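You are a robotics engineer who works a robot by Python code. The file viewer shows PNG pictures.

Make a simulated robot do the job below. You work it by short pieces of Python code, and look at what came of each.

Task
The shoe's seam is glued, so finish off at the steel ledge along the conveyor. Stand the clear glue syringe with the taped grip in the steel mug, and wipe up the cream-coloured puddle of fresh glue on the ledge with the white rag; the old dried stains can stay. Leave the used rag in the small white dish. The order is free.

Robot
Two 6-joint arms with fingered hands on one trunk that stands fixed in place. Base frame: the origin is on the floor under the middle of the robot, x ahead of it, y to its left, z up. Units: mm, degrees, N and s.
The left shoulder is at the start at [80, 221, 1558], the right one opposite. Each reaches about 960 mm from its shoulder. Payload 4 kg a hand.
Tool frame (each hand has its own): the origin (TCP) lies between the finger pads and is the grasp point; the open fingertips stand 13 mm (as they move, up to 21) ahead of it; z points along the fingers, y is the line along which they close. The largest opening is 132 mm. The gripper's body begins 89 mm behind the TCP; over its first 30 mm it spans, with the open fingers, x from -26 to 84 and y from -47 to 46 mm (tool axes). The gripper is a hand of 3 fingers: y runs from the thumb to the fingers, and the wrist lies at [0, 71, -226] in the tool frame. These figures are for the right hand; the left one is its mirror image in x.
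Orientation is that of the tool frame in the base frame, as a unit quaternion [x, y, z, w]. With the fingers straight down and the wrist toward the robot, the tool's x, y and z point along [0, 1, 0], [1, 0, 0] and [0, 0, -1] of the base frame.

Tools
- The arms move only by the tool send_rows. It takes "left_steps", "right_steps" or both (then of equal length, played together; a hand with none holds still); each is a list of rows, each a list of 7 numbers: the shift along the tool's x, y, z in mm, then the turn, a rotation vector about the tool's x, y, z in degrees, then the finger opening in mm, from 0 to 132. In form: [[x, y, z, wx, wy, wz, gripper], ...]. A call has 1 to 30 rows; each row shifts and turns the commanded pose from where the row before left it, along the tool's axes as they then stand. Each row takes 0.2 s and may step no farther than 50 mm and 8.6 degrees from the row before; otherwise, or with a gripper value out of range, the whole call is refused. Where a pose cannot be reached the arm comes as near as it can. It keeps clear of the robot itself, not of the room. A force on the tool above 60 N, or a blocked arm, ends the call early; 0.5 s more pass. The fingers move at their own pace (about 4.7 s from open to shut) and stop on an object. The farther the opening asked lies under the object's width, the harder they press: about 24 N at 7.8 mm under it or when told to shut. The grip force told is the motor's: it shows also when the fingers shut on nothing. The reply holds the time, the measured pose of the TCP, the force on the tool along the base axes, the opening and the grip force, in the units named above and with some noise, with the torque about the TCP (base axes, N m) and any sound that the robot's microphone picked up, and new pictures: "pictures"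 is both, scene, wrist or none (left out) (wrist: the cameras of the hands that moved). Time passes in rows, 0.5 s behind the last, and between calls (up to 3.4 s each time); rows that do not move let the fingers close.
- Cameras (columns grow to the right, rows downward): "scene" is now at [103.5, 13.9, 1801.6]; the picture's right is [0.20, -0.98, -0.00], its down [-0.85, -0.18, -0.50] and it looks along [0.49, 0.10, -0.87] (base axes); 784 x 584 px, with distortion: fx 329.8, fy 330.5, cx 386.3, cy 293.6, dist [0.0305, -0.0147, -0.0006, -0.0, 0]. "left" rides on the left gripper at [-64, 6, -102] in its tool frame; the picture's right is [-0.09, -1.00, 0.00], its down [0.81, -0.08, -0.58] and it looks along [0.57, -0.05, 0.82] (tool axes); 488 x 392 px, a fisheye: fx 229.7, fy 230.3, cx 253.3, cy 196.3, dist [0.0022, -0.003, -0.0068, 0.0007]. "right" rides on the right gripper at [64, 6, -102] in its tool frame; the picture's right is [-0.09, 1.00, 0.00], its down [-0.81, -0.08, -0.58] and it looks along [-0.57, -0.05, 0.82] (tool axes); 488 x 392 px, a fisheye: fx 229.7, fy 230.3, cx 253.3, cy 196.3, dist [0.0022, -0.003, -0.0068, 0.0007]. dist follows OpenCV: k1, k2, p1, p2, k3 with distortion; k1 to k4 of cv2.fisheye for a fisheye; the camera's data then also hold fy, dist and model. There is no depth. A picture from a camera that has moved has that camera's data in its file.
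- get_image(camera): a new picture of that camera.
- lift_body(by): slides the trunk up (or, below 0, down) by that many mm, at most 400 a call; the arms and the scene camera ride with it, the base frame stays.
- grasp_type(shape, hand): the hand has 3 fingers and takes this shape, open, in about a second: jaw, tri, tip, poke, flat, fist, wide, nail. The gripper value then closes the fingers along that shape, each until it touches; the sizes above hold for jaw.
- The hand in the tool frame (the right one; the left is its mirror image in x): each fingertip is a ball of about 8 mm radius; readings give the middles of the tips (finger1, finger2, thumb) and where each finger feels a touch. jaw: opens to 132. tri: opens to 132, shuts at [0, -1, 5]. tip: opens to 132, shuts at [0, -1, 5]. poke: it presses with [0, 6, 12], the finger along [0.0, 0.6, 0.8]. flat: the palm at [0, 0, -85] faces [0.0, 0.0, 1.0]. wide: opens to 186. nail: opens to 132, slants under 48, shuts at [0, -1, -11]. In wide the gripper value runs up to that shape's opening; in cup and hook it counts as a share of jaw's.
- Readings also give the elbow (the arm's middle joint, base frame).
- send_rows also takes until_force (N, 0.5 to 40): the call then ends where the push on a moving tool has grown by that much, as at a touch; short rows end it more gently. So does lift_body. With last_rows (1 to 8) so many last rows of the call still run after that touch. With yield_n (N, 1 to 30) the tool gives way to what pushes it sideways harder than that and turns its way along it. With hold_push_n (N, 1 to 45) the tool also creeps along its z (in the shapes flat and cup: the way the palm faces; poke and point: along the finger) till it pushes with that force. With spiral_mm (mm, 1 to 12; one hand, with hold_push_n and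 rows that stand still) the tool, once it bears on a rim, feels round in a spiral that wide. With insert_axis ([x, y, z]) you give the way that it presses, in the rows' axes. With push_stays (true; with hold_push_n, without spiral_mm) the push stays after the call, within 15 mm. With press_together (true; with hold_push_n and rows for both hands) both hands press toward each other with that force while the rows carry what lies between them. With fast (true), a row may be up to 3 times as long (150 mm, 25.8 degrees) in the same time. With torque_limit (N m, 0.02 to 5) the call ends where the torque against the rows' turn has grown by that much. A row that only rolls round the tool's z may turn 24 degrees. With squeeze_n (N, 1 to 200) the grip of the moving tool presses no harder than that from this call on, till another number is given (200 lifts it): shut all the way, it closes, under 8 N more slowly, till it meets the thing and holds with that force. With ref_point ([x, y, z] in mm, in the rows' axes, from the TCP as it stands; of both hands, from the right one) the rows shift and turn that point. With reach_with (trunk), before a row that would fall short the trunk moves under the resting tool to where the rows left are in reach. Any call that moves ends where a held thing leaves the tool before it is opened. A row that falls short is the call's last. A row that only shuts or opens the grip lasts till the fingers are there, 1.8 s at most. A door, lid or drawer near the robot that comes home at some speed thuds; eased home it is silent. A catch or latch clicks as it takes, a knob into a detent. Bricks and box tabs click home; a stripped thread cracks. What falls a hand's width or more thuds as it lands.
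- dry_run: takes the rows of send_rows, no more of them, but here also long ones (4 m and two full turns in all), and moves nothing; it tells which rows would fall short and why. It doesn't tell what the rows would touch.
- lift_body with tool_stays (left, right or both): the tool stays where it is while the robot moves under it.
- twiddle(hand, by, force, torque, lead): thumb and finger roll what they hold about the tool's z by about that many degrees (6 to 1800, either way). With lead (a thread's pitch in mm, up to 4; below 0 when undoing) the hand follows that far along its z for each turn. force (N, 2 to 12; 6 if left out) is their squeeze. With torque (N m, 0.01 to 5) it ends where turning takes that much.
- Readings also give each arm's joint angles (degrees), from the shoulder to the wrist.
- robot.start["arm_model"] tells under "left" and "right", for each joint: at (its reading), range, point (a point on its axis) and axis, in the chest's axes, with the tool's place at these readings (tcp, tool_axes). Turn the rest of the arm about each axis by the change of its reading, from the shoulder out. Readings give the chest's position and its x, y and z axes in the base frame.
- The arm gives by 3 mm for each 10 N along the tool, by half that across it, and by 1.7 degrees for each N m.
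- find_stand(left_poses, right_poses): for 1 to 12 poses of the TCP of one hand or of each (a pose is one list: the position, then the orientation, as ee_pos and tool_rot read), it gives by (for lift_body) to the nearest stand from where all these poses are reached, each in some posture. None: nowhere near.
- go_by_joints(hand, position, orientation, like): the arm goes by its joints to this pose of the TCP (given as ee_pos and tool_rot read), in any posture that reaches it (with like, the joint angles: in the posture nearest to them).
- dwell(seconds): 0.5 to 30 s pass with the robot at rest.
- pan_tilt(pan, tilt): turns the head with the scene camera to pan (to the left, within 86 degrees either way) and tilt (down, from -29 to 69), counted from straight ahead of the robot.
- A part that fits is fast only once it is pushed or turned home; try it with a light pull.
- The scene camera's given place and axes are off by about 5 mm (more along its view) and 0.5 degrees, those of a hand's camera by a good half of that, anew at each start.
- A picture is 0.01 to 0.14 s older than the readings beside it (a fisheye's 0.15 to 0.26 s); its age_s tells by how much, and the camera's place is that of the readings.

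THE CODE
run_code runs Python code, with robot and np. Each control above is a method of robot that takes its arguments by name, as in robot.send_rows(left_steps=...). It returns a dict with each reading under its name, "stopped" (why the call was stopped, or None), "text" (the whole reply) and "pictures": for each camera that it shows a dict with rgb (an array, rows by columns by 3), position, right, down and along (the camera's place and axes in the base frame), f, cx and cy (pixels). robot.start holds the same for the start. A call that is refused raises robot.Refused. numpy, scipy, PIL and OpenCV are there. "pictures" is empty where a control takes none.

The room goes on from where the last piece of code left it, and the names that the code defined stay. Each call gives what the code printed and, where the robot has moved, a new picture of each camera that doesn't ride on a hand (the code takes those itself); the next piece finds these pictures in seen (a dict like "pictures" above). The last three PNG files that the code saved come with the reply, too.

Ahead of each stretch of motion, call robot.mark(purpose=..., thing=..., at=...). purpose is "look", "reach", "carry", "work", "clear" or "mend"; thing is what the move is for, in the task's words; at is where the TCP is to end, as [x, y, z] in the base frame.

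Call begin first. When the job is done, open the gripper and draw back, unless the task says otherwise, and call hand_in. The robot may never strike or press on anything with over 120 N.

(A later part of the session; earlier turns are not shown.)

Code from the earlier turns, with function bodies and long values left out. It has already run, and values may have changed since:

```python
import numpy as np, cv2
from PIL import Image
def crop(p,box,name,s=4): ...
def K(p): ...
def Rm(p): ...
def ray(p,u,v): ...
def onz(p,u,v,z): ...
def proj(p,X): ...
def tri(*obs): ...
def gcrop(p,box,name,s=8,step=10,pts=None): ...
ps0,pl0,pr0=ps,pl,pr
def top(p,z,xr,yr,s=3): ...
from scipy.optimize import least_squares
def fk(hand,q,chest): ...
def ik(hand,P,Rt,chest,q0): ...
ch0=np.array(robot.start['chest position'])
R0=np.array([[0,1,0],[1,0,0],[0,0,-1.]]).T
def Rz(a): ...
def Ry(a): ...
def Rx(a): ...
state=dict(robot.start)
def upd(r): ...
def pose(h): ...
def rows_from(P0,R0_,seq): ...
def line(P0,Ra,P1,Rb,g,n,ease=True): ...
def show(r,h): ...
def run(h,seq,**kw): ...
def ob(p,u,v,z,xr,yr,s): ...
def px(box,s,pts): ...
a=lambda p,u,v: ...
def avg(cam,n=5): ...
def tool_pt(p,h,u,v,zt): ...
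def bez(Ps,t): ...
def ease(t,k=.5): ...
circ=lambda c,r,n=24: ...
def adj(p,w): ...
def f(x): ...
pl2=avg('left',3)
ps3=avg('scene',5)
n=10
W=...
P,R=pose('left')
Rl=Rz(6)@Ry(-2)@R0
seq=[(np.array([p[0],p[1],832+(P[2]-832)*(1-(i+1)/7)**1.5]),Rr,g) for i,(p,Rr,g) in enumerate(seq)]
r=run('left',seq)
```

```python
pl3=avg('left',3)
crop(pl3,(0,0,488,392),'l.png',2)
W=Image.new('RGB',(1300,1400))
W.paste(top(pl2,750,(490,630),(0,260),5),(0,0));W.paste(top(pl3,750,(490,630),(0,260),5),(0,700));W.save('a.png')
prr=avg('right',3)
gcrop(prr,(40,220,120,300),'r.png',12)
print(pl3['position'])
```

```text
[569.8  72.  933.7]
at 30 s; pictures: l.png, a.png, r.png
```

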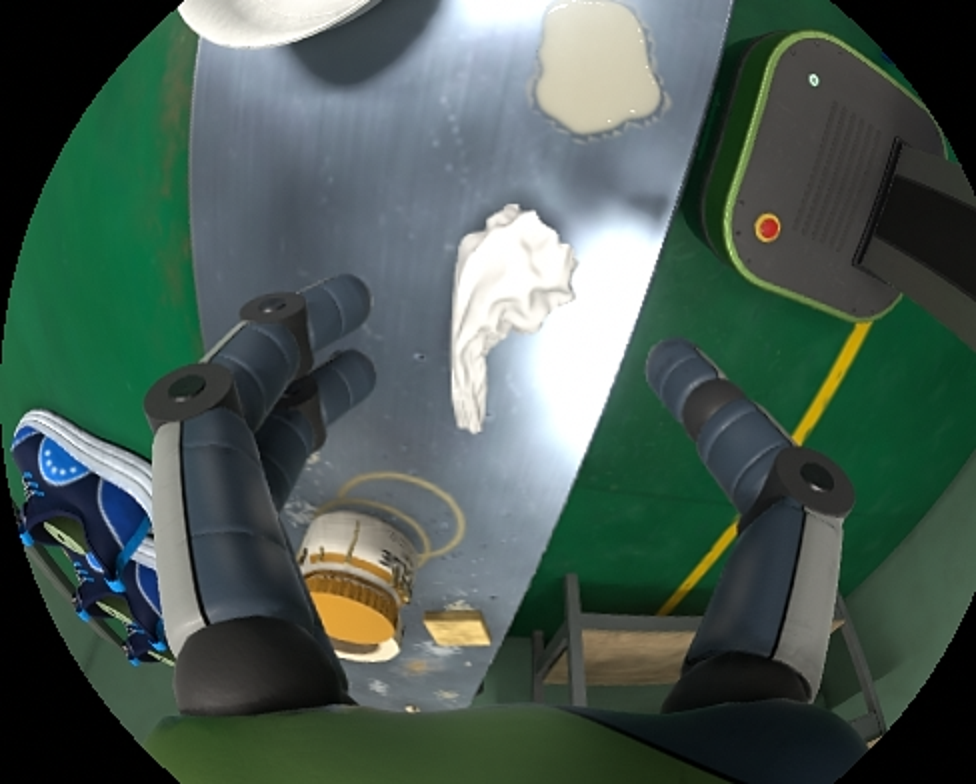

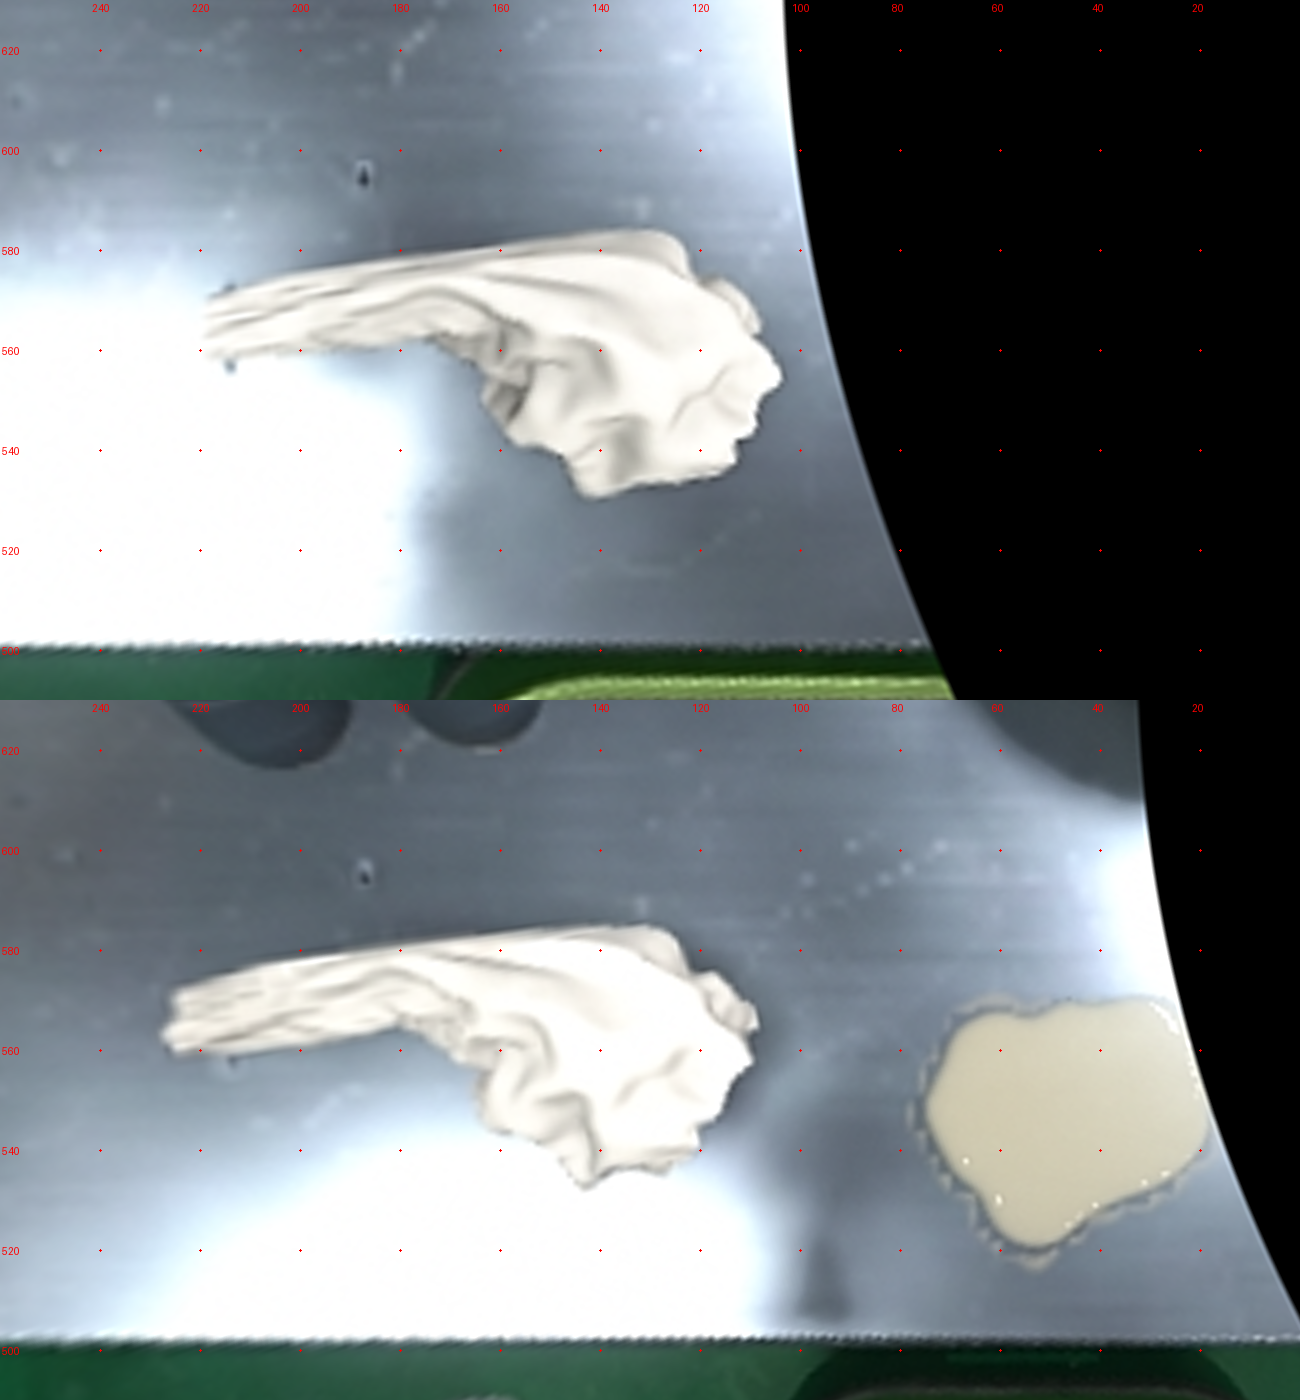

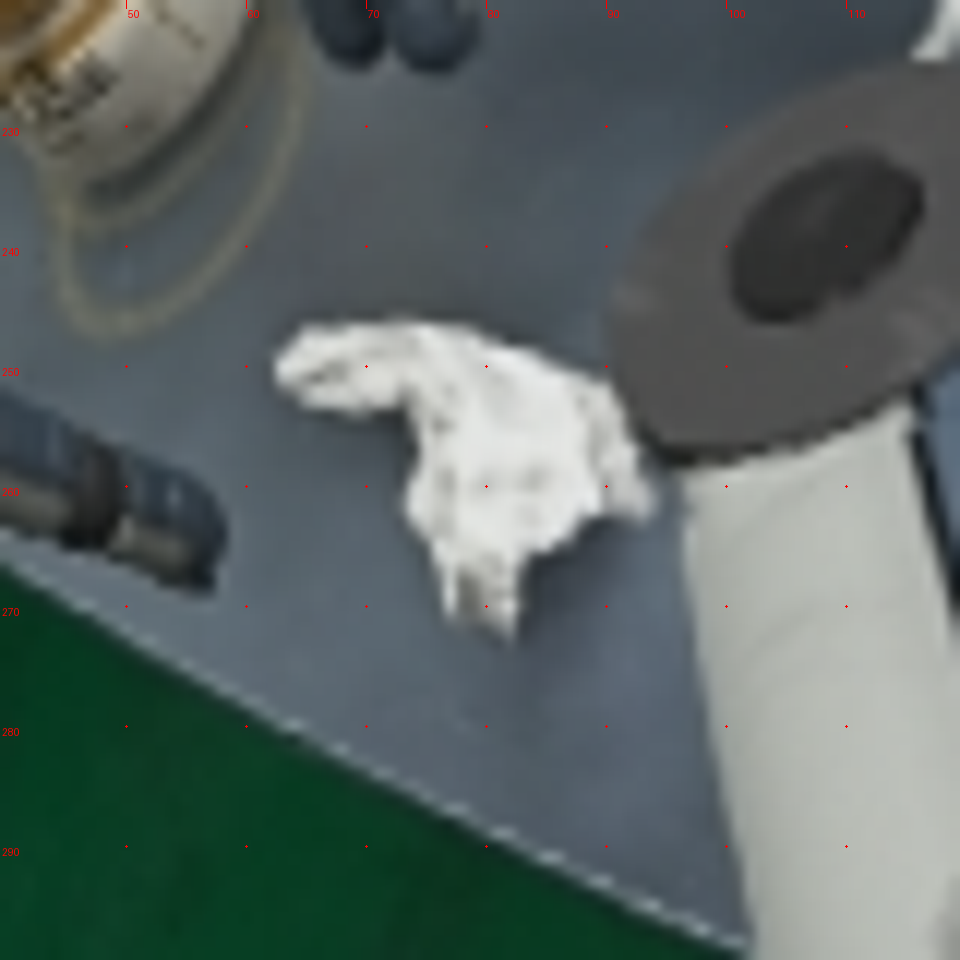

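```python
a=lambda p,u,v: ob(p,u,v%700,750,(490,630),(0,260),5)
for n,u2,u3 in [('fold1',(727,368),(686,1047)),('fold1b',(675,422),(620,1103)),('fold2',(640,420),(586,1097)),('fold3',(600,345),(540,1022)),('tip',(780,378),(752,1060)),('corner',(735,468),(697,1143)),('leg',(590,495),(585,1188)),('leg2',(760,325),(757,1028)),('leg3',(668,232),(665,928)),('arch',(435,290),(395,970)),('tail',(205,335),(163,1037)),('spot',(364,178),(364,878))]:
    print(n,tri(a(pl2,*u2),a(pl3,*u3)))
def enh(p,lo=150):
    p=dict(p);p['rgb']=np.clip((p['rgb'].astype(float)-lo)*255/(255-lo),0,255).astype(np.uint8);return p
W=Image.new('RGB',(1120,1280))
W.paste(top(enh(pl2),765,(520,600),(90,230),8),(0,0));W.paste(top(enh(pl3),765,(520,600),(90,230),8),(0,640));W.save('a.png')
P,R=pose('left')
pts=[]
for t in state['left_fingertips']:
    c=P+R@np.array(t); d=c-pl3['position'];d/=np.linalg.norm(d);e1=np.cross(d,[1,0,0]);e1/=np.linalg.norm(e1);e2=np.cross(d,e1)
    pts+=[c]+[c+8*(np.cos(w)*e1+np.sin(w)*e2) for w in np.linspace(0,6.28,20)]
gcrop(pl3,(140,90,370,230),'l.png',5,pts=np.array(pts))
```

```text
fold1 (array([561.1, 117.9, 768.3]), [0.5, 0.5])
fold1b (array([551.9, 128.2, 772.5]), [0.1, 0.1])
fold2 (array([552.6, 134.3, 772.4]), [0.4, 0.4])
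fold3 (array([566. , 141.7, 773.8]), [0.2, 0.2])
tip (array([558.3, 107. , 763.7]), [0.7, 0.7])
corner (array([543.2, 116.2, 768. ]), [1.1, 1.1])
leg (array([532.5, 142. , 753. ]), [0.5, 0.5])
leg2 (array([564.8, 108.3, 750.8]), [0.4, 0.4])
leg3 (array([584. , 126.5, 751.8]), [0.3, 0.3])
arch (array([575. , 171.5, 766.3]), [0.5, 0.5])
tail (array([564.4, 215.6, 763.2]), [1.3, 1.3])
spot (array([594.4, 187.2, 750. ]), [0.0, 0.0])
at 30 s; pictures: a.png, l.png
```

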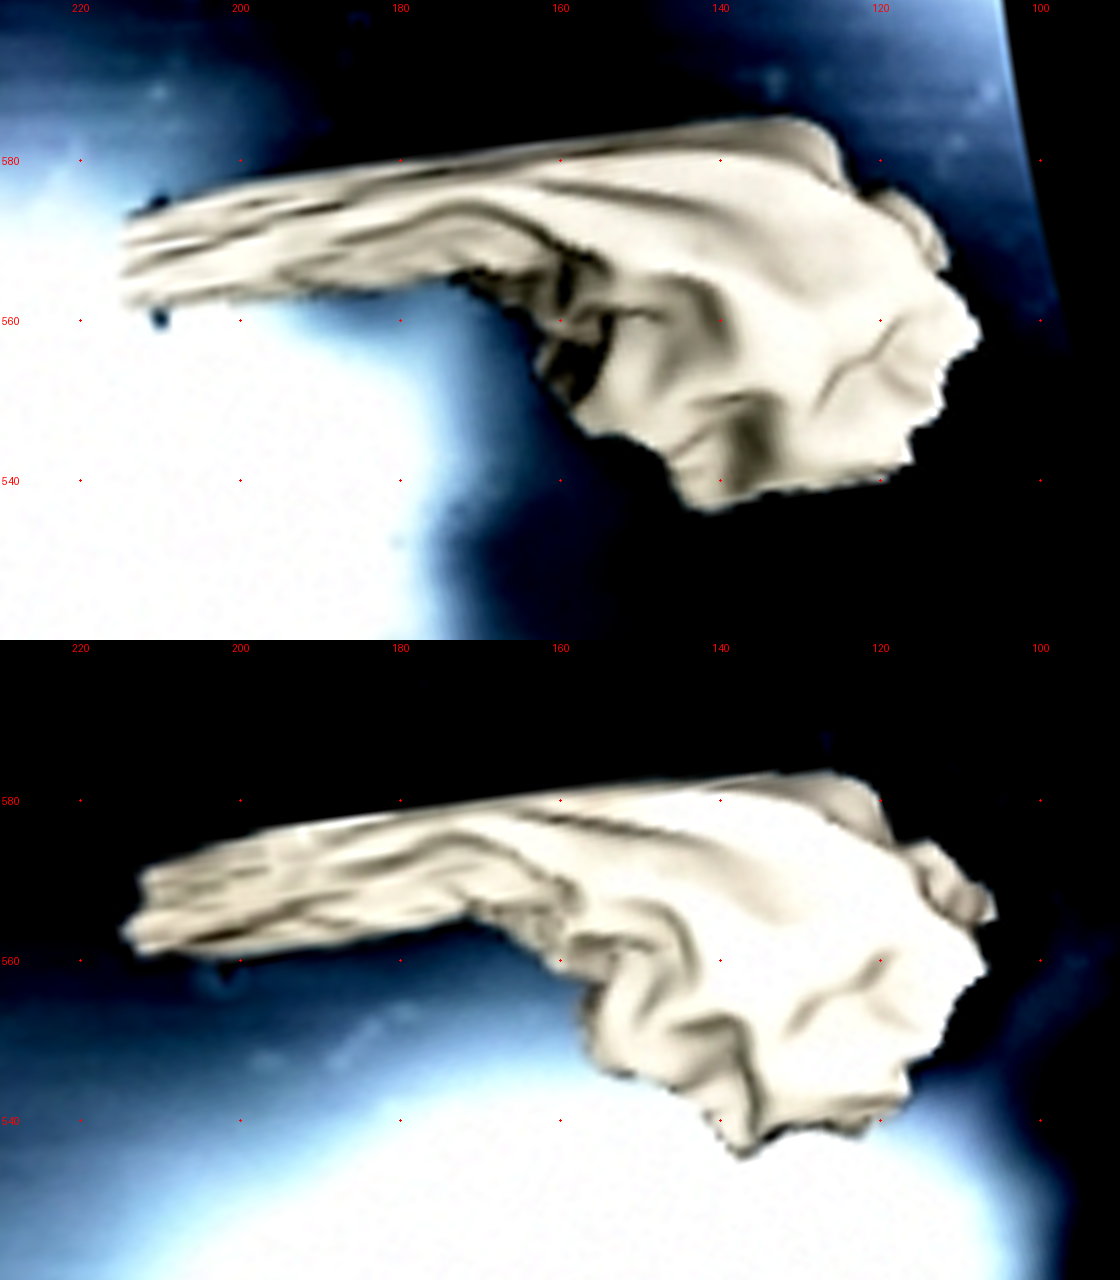

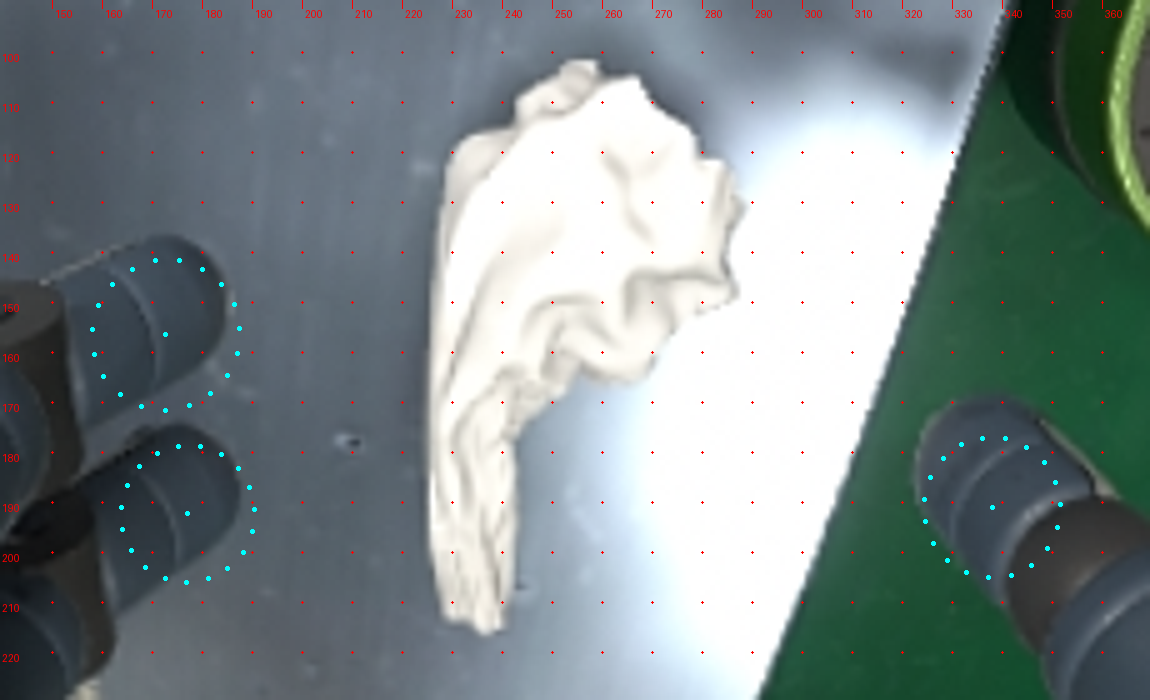

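```python
robot.mark(purpose='reach',thing='white rag',at=[559.5,137.5,769])
r=upd(robot.lift_body(by=-58));show(r,'left');print(r['right_ee_pos'])
P,R=pose('left');G=np.array([559.5,137.5,769.5])
seq=line(P,R,G,Rl,62,2)+[(G,Rl,0),(G,Rl,0)]
r=run('left',seq,squeeze_n=14)
pl4=robot.get_image(camera='left')['pictures']['left']
gcrop(pl4,(130,70,380,300),'l.png',4)
prr=robot.get_image(camera='right')['pictures']['right']
gcrop(prr,(10,180,130,300),'r.png',8)
```

```text
stopped None t 31.7
  left_ee_pos [559.6, 135.6, 776.0]
  left_tool_rot [0.669, 0.743, 0.012, 0.012]
  left_ft_force [-0.6, 0.0, 1.1]
  left_ft_torque [0.0, -0.02, 0.01]
  left_grip_width 76.8
  left_grip_force 0.0
  left_shape jaw
  left_fingertips [[-11.4, 45.7, 5.4], [12.2, 45.5, 6.3], [0.3, -46.9, 2.9]]
  left_joint angles [-8.1, 29.9, 0.0, 47.6, 9.6, -114.2, 15.1]
  left_elbow [294.9, 187.7, 1117.7]
  chest [2.9, -0.9, 1422.7]
[559.3, -240.1, 942.6]
stopped None t 35.7
  left_ee_pos [560.1, 138.6, 768.6]
  left_tool_rot [0.669, 0.743, 0.012, 0.012]
  left_ft_force [-0.5, 0.9, -0.8]
  left_mean force [-0.44, -0.02, 0.0]
  left_ft_torque [0.0, -0.01, 0.01]
  left_grip_width 0.1
  left_grip_force 14.0
  left_shape jaw
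  left_fingertips [[-12.0, 4.2, 6.3], [12.3, 5.5, 5.5], [-0.4, -5.7, 4.6]]
  left_joint angles [-7.9, 30.5, 0.0, 45.4, 9.4, -112.7, 14.6]
  left_elbow [300.6, 193.1, 1118.8]
  left joints allow a turn about the tool's z of [190.0, -160.0]
  chest [3.2, -0.9, 1422.7]
["left joints allow a turn about the tool's z of: [190.0, -160.0]"]
at 36 s; pictures: scene, l.png, r.png
```

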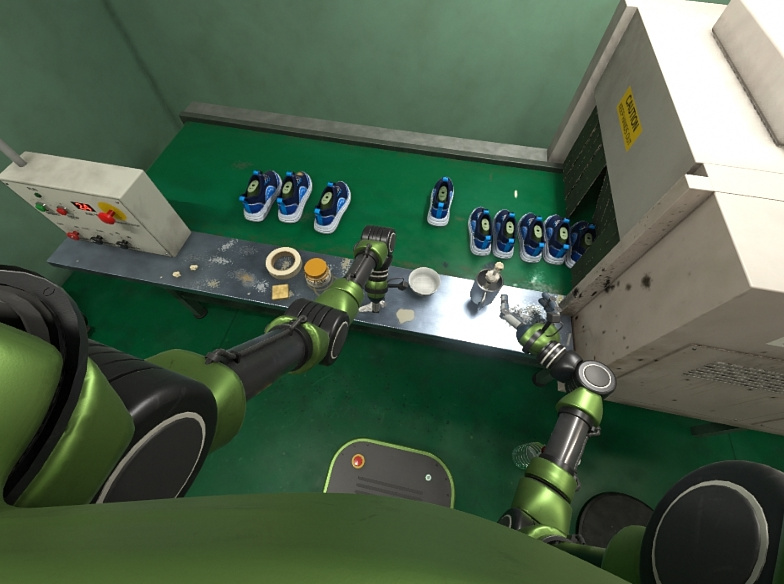

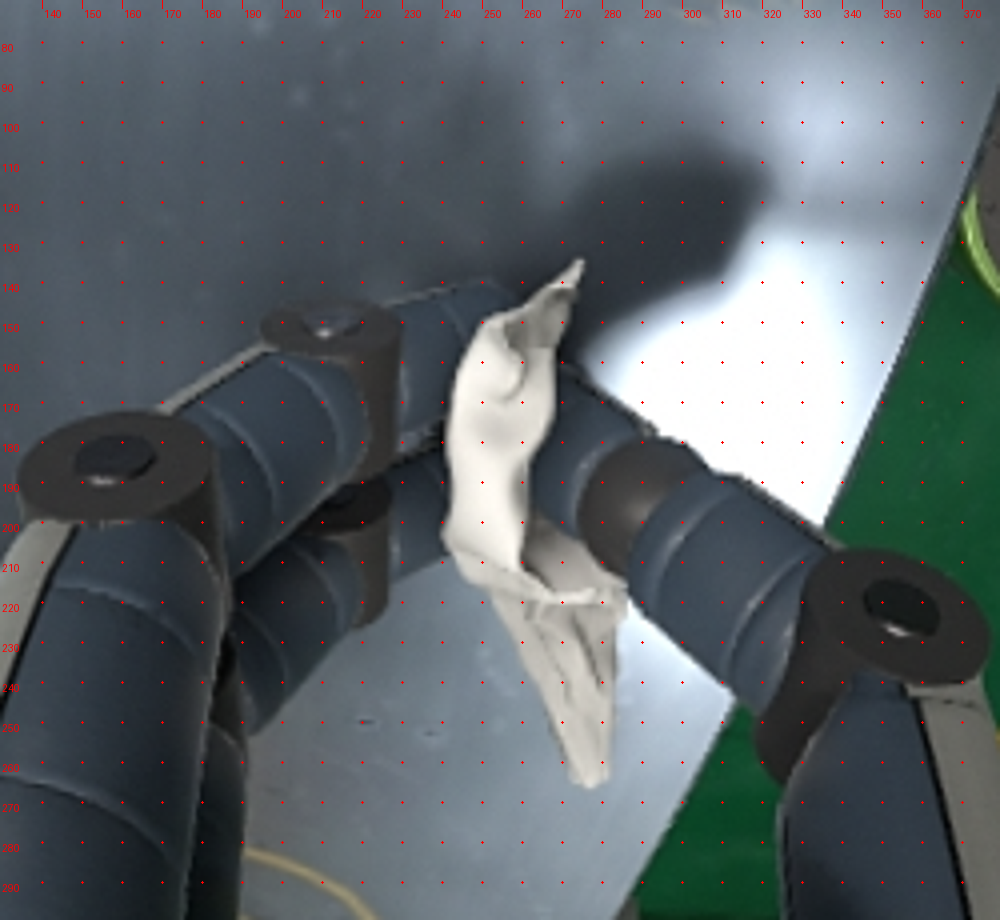

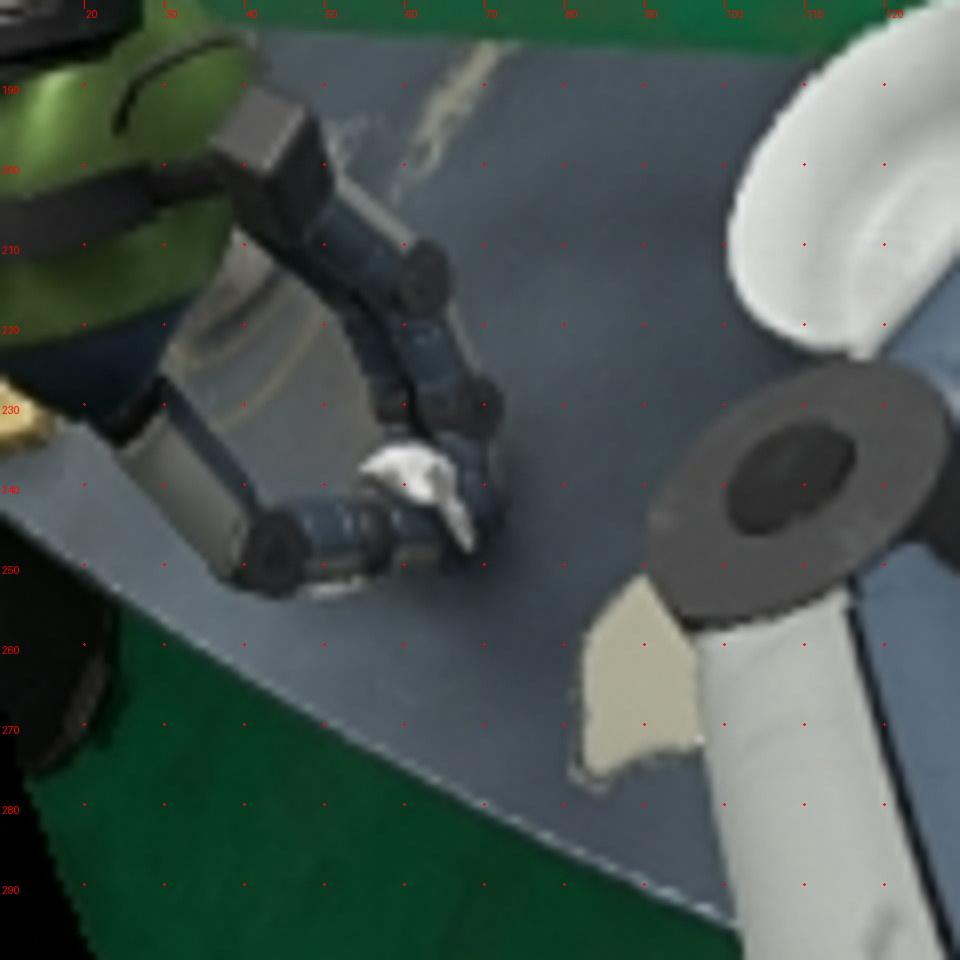

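```python
pl5=avg('left',4);prr=avg('right',4);ps4=avg('scene',4)
prc=adj(prr,[-.9,.8,0]);plc=adj(pl5,[-1.0,0.5,0])
P,R=pose('left');tips=np.array([P+R@np.array(t) for t in state['left_fingertips']])
print(tips)
gcrop(plc,(210,115,310,275),'l.png',7,pts=tips)
gcrop(prc,(35,215,95,265),'r.png',16,pts=tips)
gcrop(ps4,(345,285,405,325),'a.png',16,pts=tips)
print(tri((plc,274,134),(prc,68.3,248)),tri((plc,252,185),(prc,61.5,238)))
print(r['text'])
```

```text
[[565.7 127.1 762.5]
 [564.5 151.4 763.3]
 [554.6 137.6 763.8]]
(array([555.7, 113.7, 756.4]), [2.0, 2.0]) (array([564.4, 138.3, 767.2]), [5.1, 5.1])
clock: 35.7
left_ee_pos: [560.1, 138.6, 768.6]
left_tool_rot: [0.669, 0.743, 0.012, 0.012]
left_ft_force: [-0.5, 0.9, -0.8]
left_mean force: [-0.44, -0.02, 0.0]
left_ft_torque: [0.0, -0.01, 0.01]
left_grip_width: 0.1
left_grip_force: 14.0
left_shape: jaw
left_fingertips: [[-12.0, 4.2, 6.3], [12.3, 5.5, 5.5], [-0.4, -5.7, 4.6]]
left_joint angles: [-7.9, 30.5, 0.0, 45.4, 9.4, -112.7, 14.6]
left_elbow: [300.6, 193.1, 1118.8]
right_ee_pos: [559.6, -239.8, 942.2]
right_tool_rot: [0.78, 0.069, 0.62, -0.054]
right_ft_force: [-0.3, 0.0, 0.7]
right_mean force: [0.25, -0.27, 0.43]
right_ft_torque: [0.0, 0.01, 0.01]
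right_grip_width: 80.2
right_grip_force: 0.1
right_shape: jaw
right_fingertips: [[11.8, 47.9, 5.2], [-12.6, 48.1, 5.6], [-0.3, -48.5, 4.2]]
right_joint angles: [25.0, -11.7, 0.0, 99.0, 80.5, -75.6, 8.0]
right_elbow: [42.3, -205.9, 1045.5]
left joints allow a turn about the tool's z of: [190.0, -160.0]
trunk travel left (down, up): [-675.0, 165.0]
chest position: [3.2, -0.9, 1422.7]
chest axes: [[1.0, 0.0, -0.0022], [0.0, 1.0, 0.0003], [0.0022, -0.0003, 1.0]]
head pan, tilt: [11.8, 59.9]
at 36 s; pictures: l.png, r.png, a.png
```

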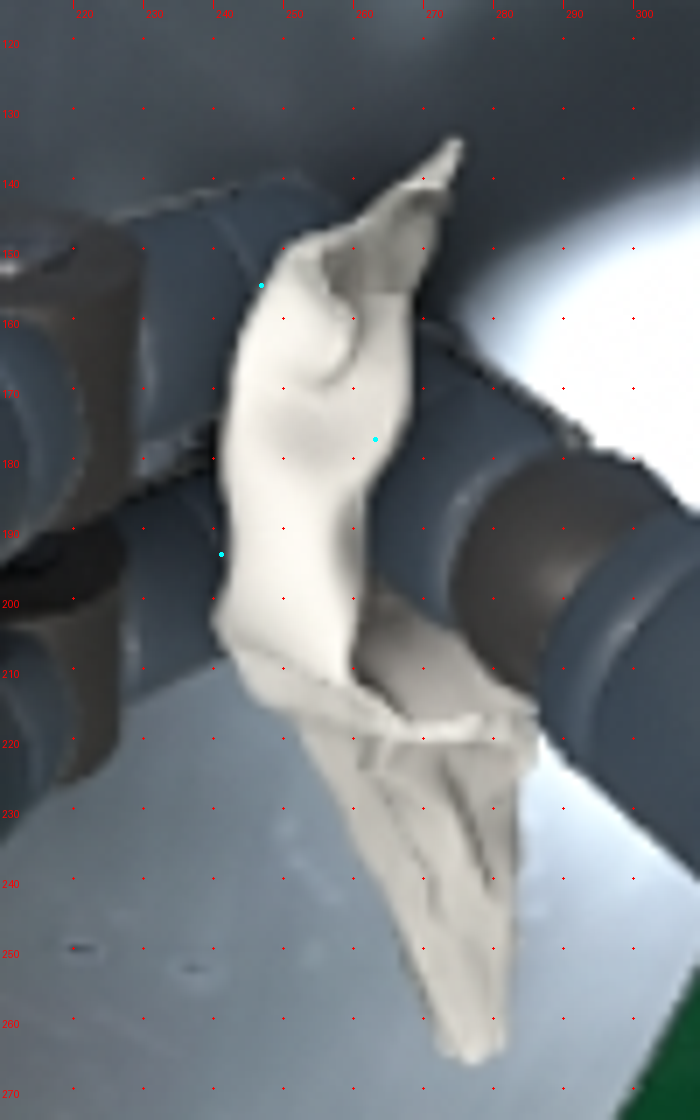

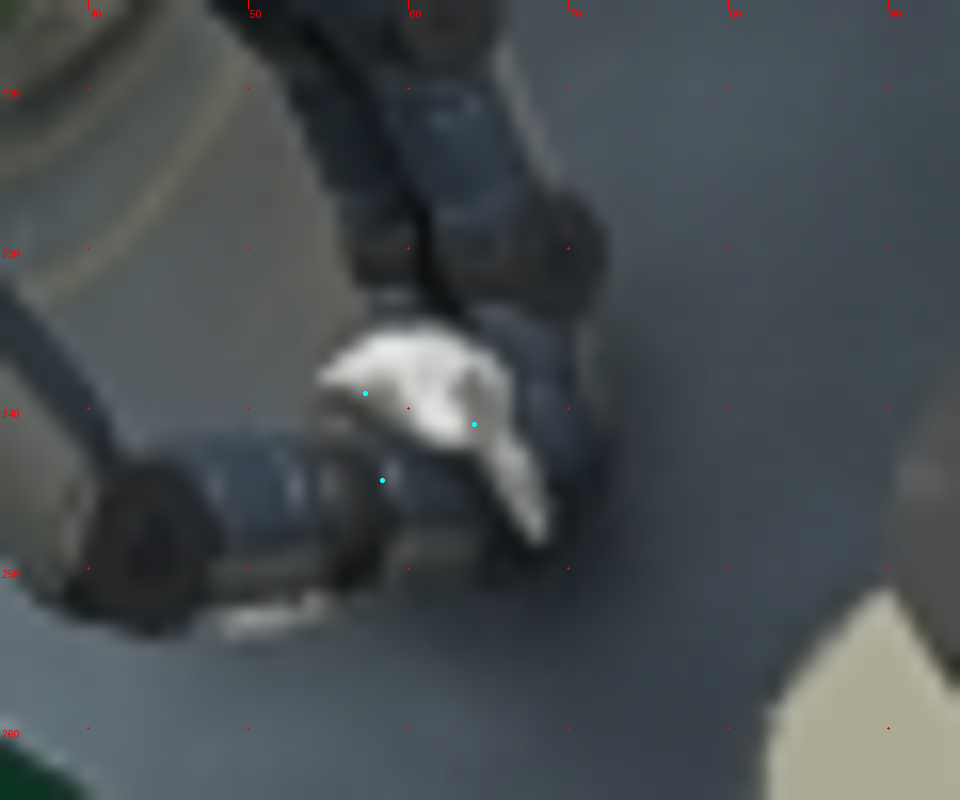

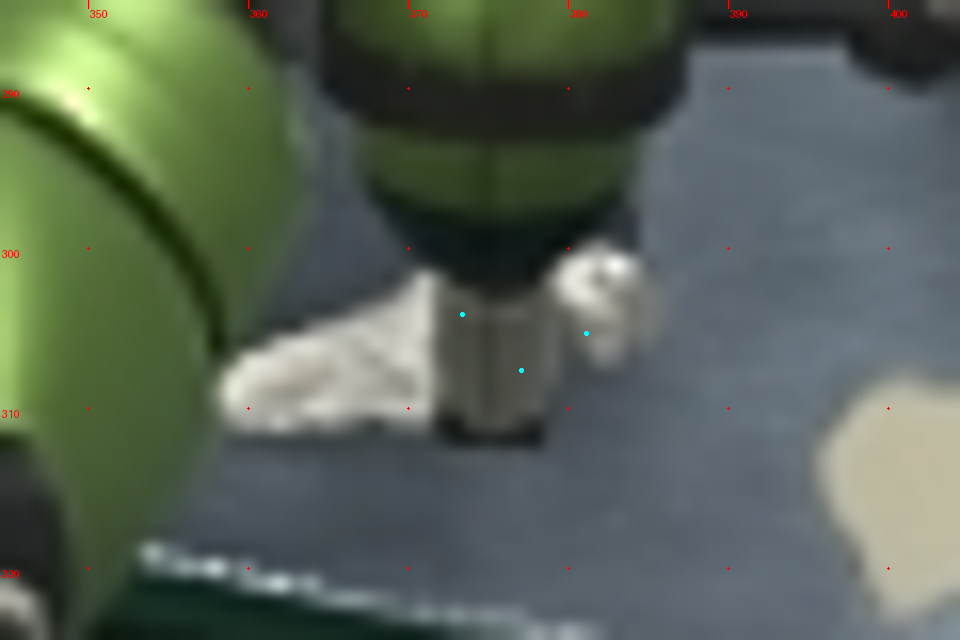

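```python
# dish rim fit
obsd=[(prc,px((10,180),8,[(935,15),(830,70),(760,150),(733,235),(755,310),(830,350)])),
      (adj(pl3,[-1.0,.5,0]),[(u/2,v/2) for u,v in [(181,15),(200,37),(240,45),(290,38),(335,22),(372,2)]])]
sc=lambda u,v: ob(ps3,u,v,749,(480,760),(-80,280),4)[1:]
psc=dict(ps3);psc['position']=ps3['position']+[-8.5,-2,0]
obsd.append((psc,[sc(u,v) for u,v in [(872,280),(925,135),(1075,66),(1225,125),(1282,280),(1222,425),(1080,485),(930,425)]]))
def f(x): return [np.linalg.norm(onz(p,u,v,x[2])[:2]-x[:2])-x[3] for p,L in obsd for u,v in L]
s=least_squares(f,[663,8,783,50]);print('dish',s.x,np.sqrt(np.mean(s.fun**2)));dish=s.x
ch=np.array(state['chest position'])
Rw=Rz(55)@R0
for Pp in ([556,100,765],[530,100,765],[525,50,765],[530,0,765],[565,0,765],[560,-20,765]):
    q,e=ik('left',np.array(Pp),Rw,ch,state['left_joint angles']);print('  ',Pp,q,round(e,1))
robot.mark(purpose='carry',thing='white rag',at=[555,102,768])
P,R=pose('left')
r=run('left',line(P,R,[555,102,768.5],Rw,0,8),squeeze_n=20)
pl6=robot.get_image(camera='left')['pictures']['left']
crop(pl6,(0,0,488,392),'l.png',2)
prr=robot.get_image(camera='right')['pictures']['right']
gcrop(prr,(10,180,130,300),'r.png',8)
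gcrop(robot.get_image(camera='scene')['pictures']['scene'],(350,270,440,340),'a.png',12)
```

```text
dish [664.9   8.7 777.   50.4] 1.245151899044787
   [556, 100, 765] [ -6.8  25.7   0.   51.8  34.9 -97.5  60.2] 0.0
   [530, 100, 765] [ -7.2  20.3   0.   60.2  35.2 -99.8  62.3] 0.0
   [525, 50, 765] [-12.9  21.    0.   59.1  36.8 -96.1  66.7] 0.0
   [530, 0, 765] [-18.2  24.9   0.   53.2  38.  -91.3  69.5] 0.0
   [565, 0, 765] [-17.1  33.3   0.   39.   37.7 -87.5  65.2] 0.0
   [560, -20, 765] [-19.2  33.8   0.   38.2  38.3 -86.   66.5] 0.0
stopped None t 37.8
  left_ee_pos [554.8, 101.3, 770.2]
  left_tool_rot [0.3, 0.954, 0.002, 0.002]
  left_ft_force [0.2, -0.3, 0.2]
  left_ft_torque [0.0, 0.0, -0.01]
  left_grip_width 0.1
  left_grip_force 20.2
  left_shape jaw
  left_fingertips [[-11.5, 4.0, 5.6], [12.3, 5.5, 5.5], [0.4, -5.0, 4.8]]
  left_joint angles [-6.9, 23.8, 0.0, 55.9, 34.9, -98.9, 61.5]
  left_elbow [265.1, 197.2, 1095.7]
  left joints allow a turn about the tool's z of [240.0, -100.0]
  chest [2.9, -0.9, 1422.7]
["left joints allow a turn about the tool's z of: [240.0, -100.0]"]
at 38 s; pictures: scene, l.png, r.png, a.png
```

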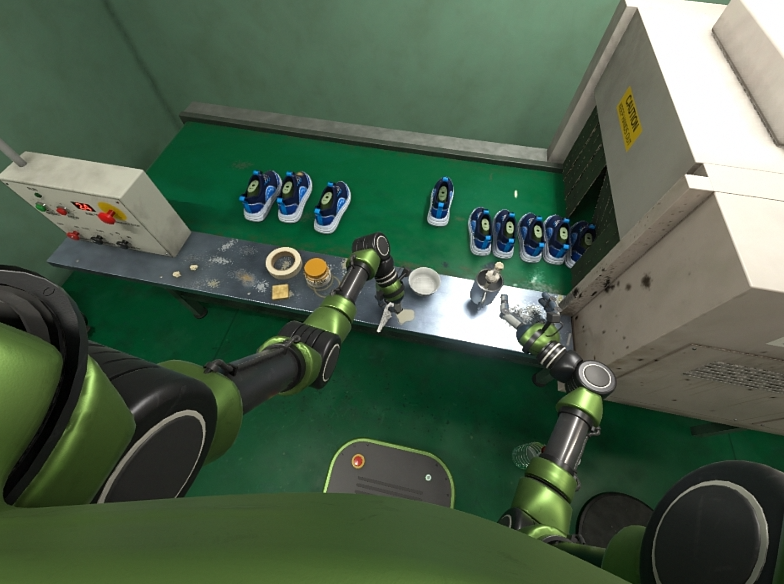

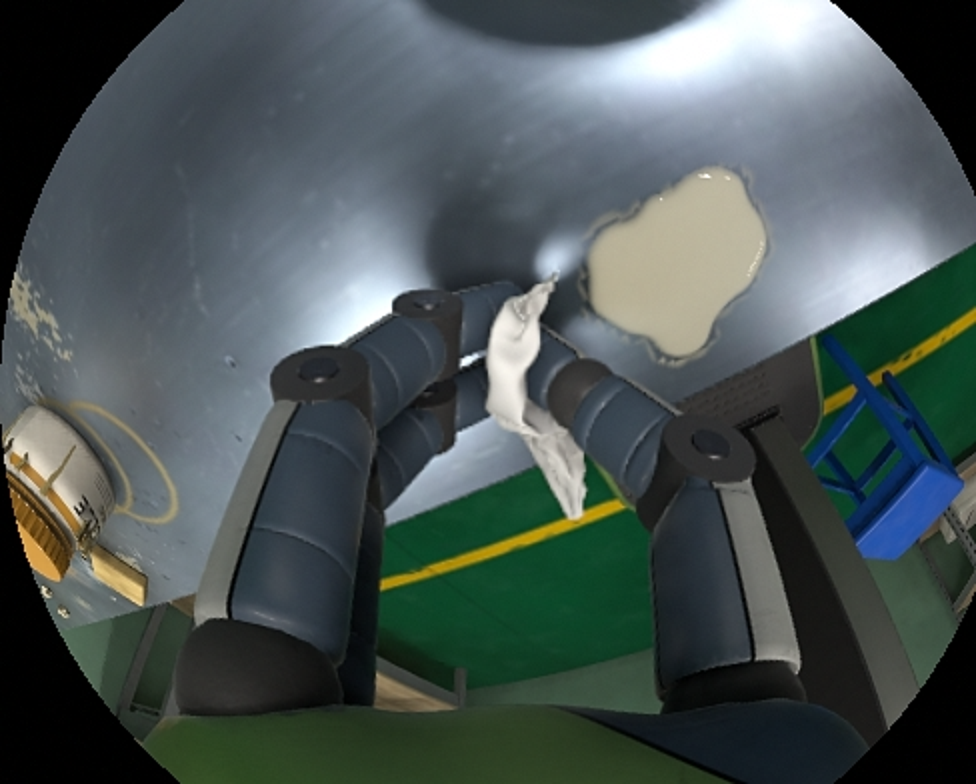

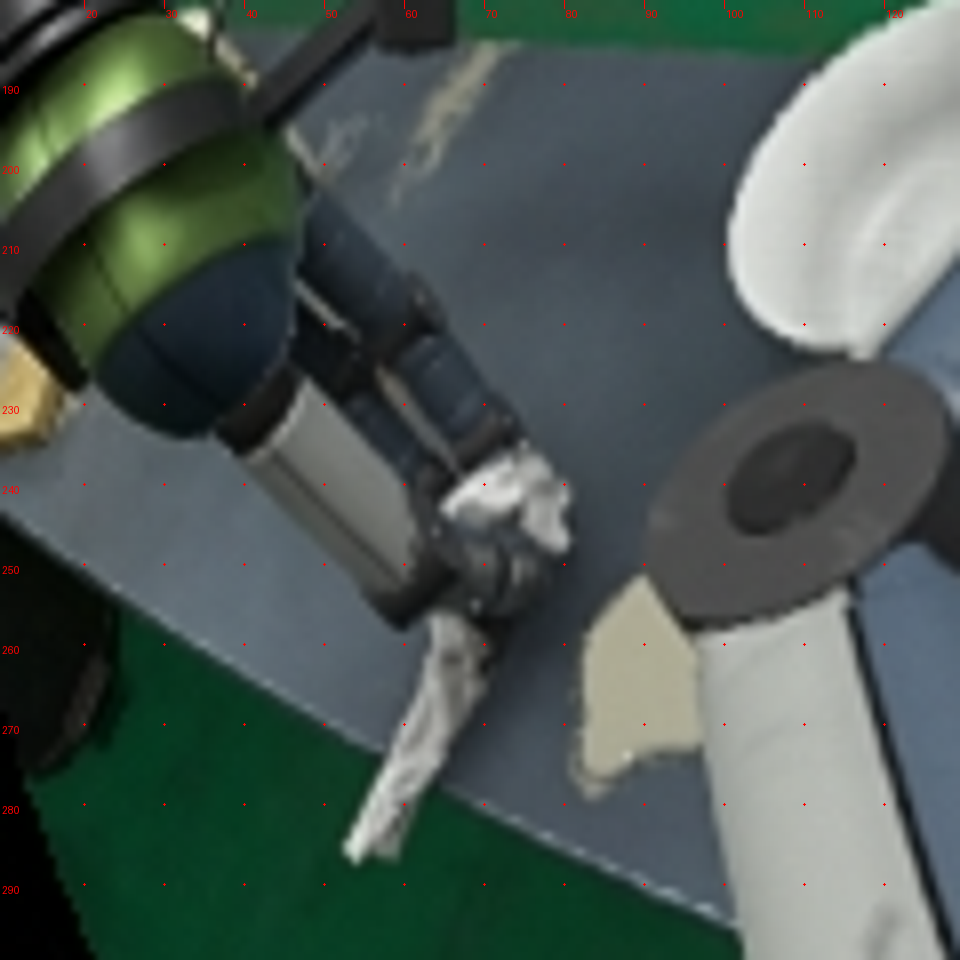

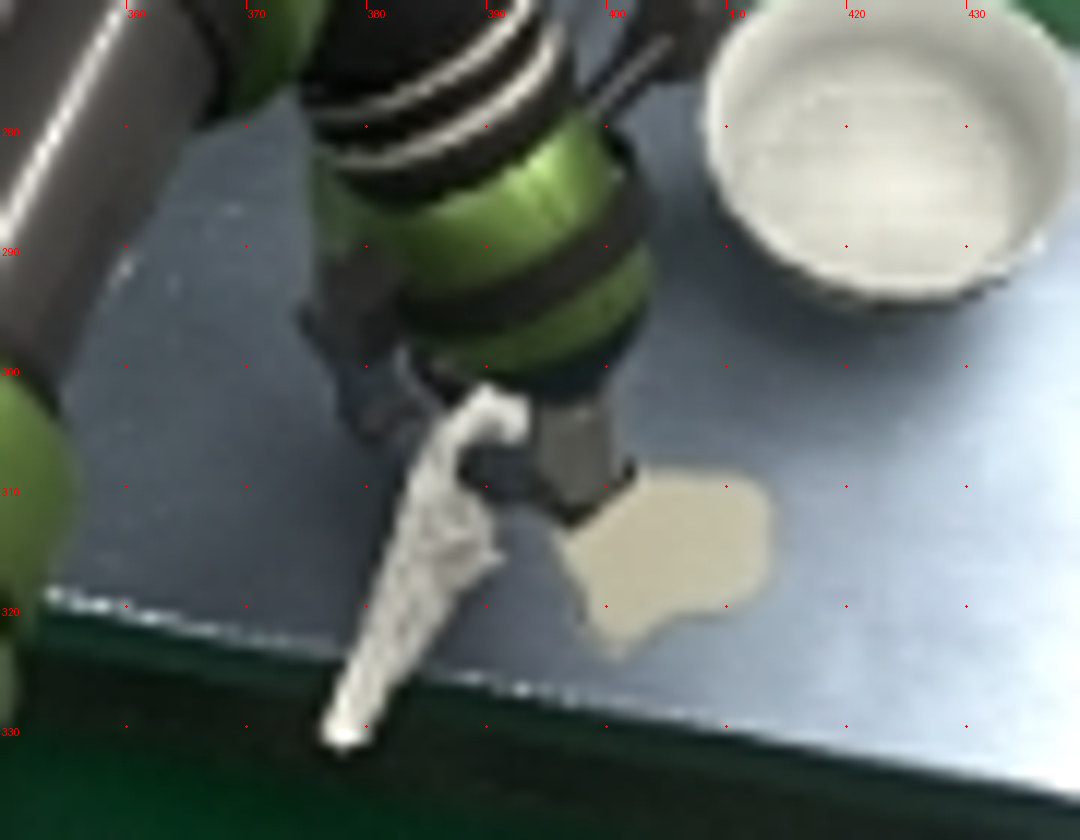

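```python
robot.mark(purpose='work',thing='puddle of fresh glue',at=[556,-8,765])
P,R=pose('left')
r=run('left',line(P,R,P+[0,0,-9],R,0,3,ease=False),until_force=2.0)
P,R=pose('left')
r=run('left',line(P,R,[556,-8,P[2]],Rw,0,12),hold_push_n=4)
def looks():
    global pl7,prr,ps5
    pl7=robot.get_image(camera='left')['pictures']['left']
    crop(pl7,(0,0,488,392),'l.png',2)
    prr=robot.get_image(camera='right')['pictures']['right']
    gcrop(prr,(30,170,190,330),'r.png',6)
    ps5=avg('scene',3)
    gcrop(ps5,(360,260,460,350),'a.png',10)
looks()
```

```text
stopped stopped in row 3 (left hand): the force on the tool changed by as much as was asked; the commanded pose now lies on the row's line, as far along as the tool got t 39.1
  left_ee_pos [555.6, 100.7, 765.6]
  left_tool_rot [0.3, 0.954, 0.001, 0.003]
  left_ft_force [-0.9, 0.3, 0.7]
  left_ft_torque [0.03, 0.04, 0.02]
  left_grip_width 0.1
  left_grip_force 19.4
  left_shape jaw
  left_fingertips [[-11.5, 4.0, 5.6], [12.3, 5.5, 5.5], [0.4, -5.0, 4.8]]
  left_joint angles [-6.9, 24.0, 0.0, 55.0, 34.8, -98.2, 61.1]
  left_elbow [266.5, 197.4, 1098.0]
  left joints allow a turn about the tool's z of [240.0, -100.0]
  chest [3.4, -0.9, 1422.6]
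["left joints allow a turn about the tool's z of: [240.0, -100.0]", "stopped in row 3 (left hand): the force on the tool changed by as much as was asked; the commanded pose now lies on the row's line, as far along as the tool got"]
stopped None t 42.0
  left_ee_pos [556.0, -7.1, 764.7]
  left_tool_rot [0.301, 0.954, 0.003, -0.002]
  left_ft_force [0.5, 1.4, 5.3]
  left_ft_torque [-0.01, 0.01, 0.01]
  left_grip_width 0.1
  left_grip_force 19.5
  left_shape jaw
  left_fingertips [[-11.5, 4.0, 5.6], [12.3, 5.5, 5.5], [0.4, -5.0, 4.8]]
  left_touch [None, None, [-2.2, -3.1, 9.6]]
  left_joint angles [-18.4, 30.5, 0.0, 44.3, 37.8, -88.8, 67.9]
  left_elbow [290.4, 150.4, 1119.9]
  left joints allow a turn about the tool's z of [30.0, -90.0]
  chest [2.6, -1.3, 1422.7]
["left joints allow a turn about the tool's z of: [30.0, -90.0]"]
at 42 s; pictures: scene, l.png, r.png, a.png
```

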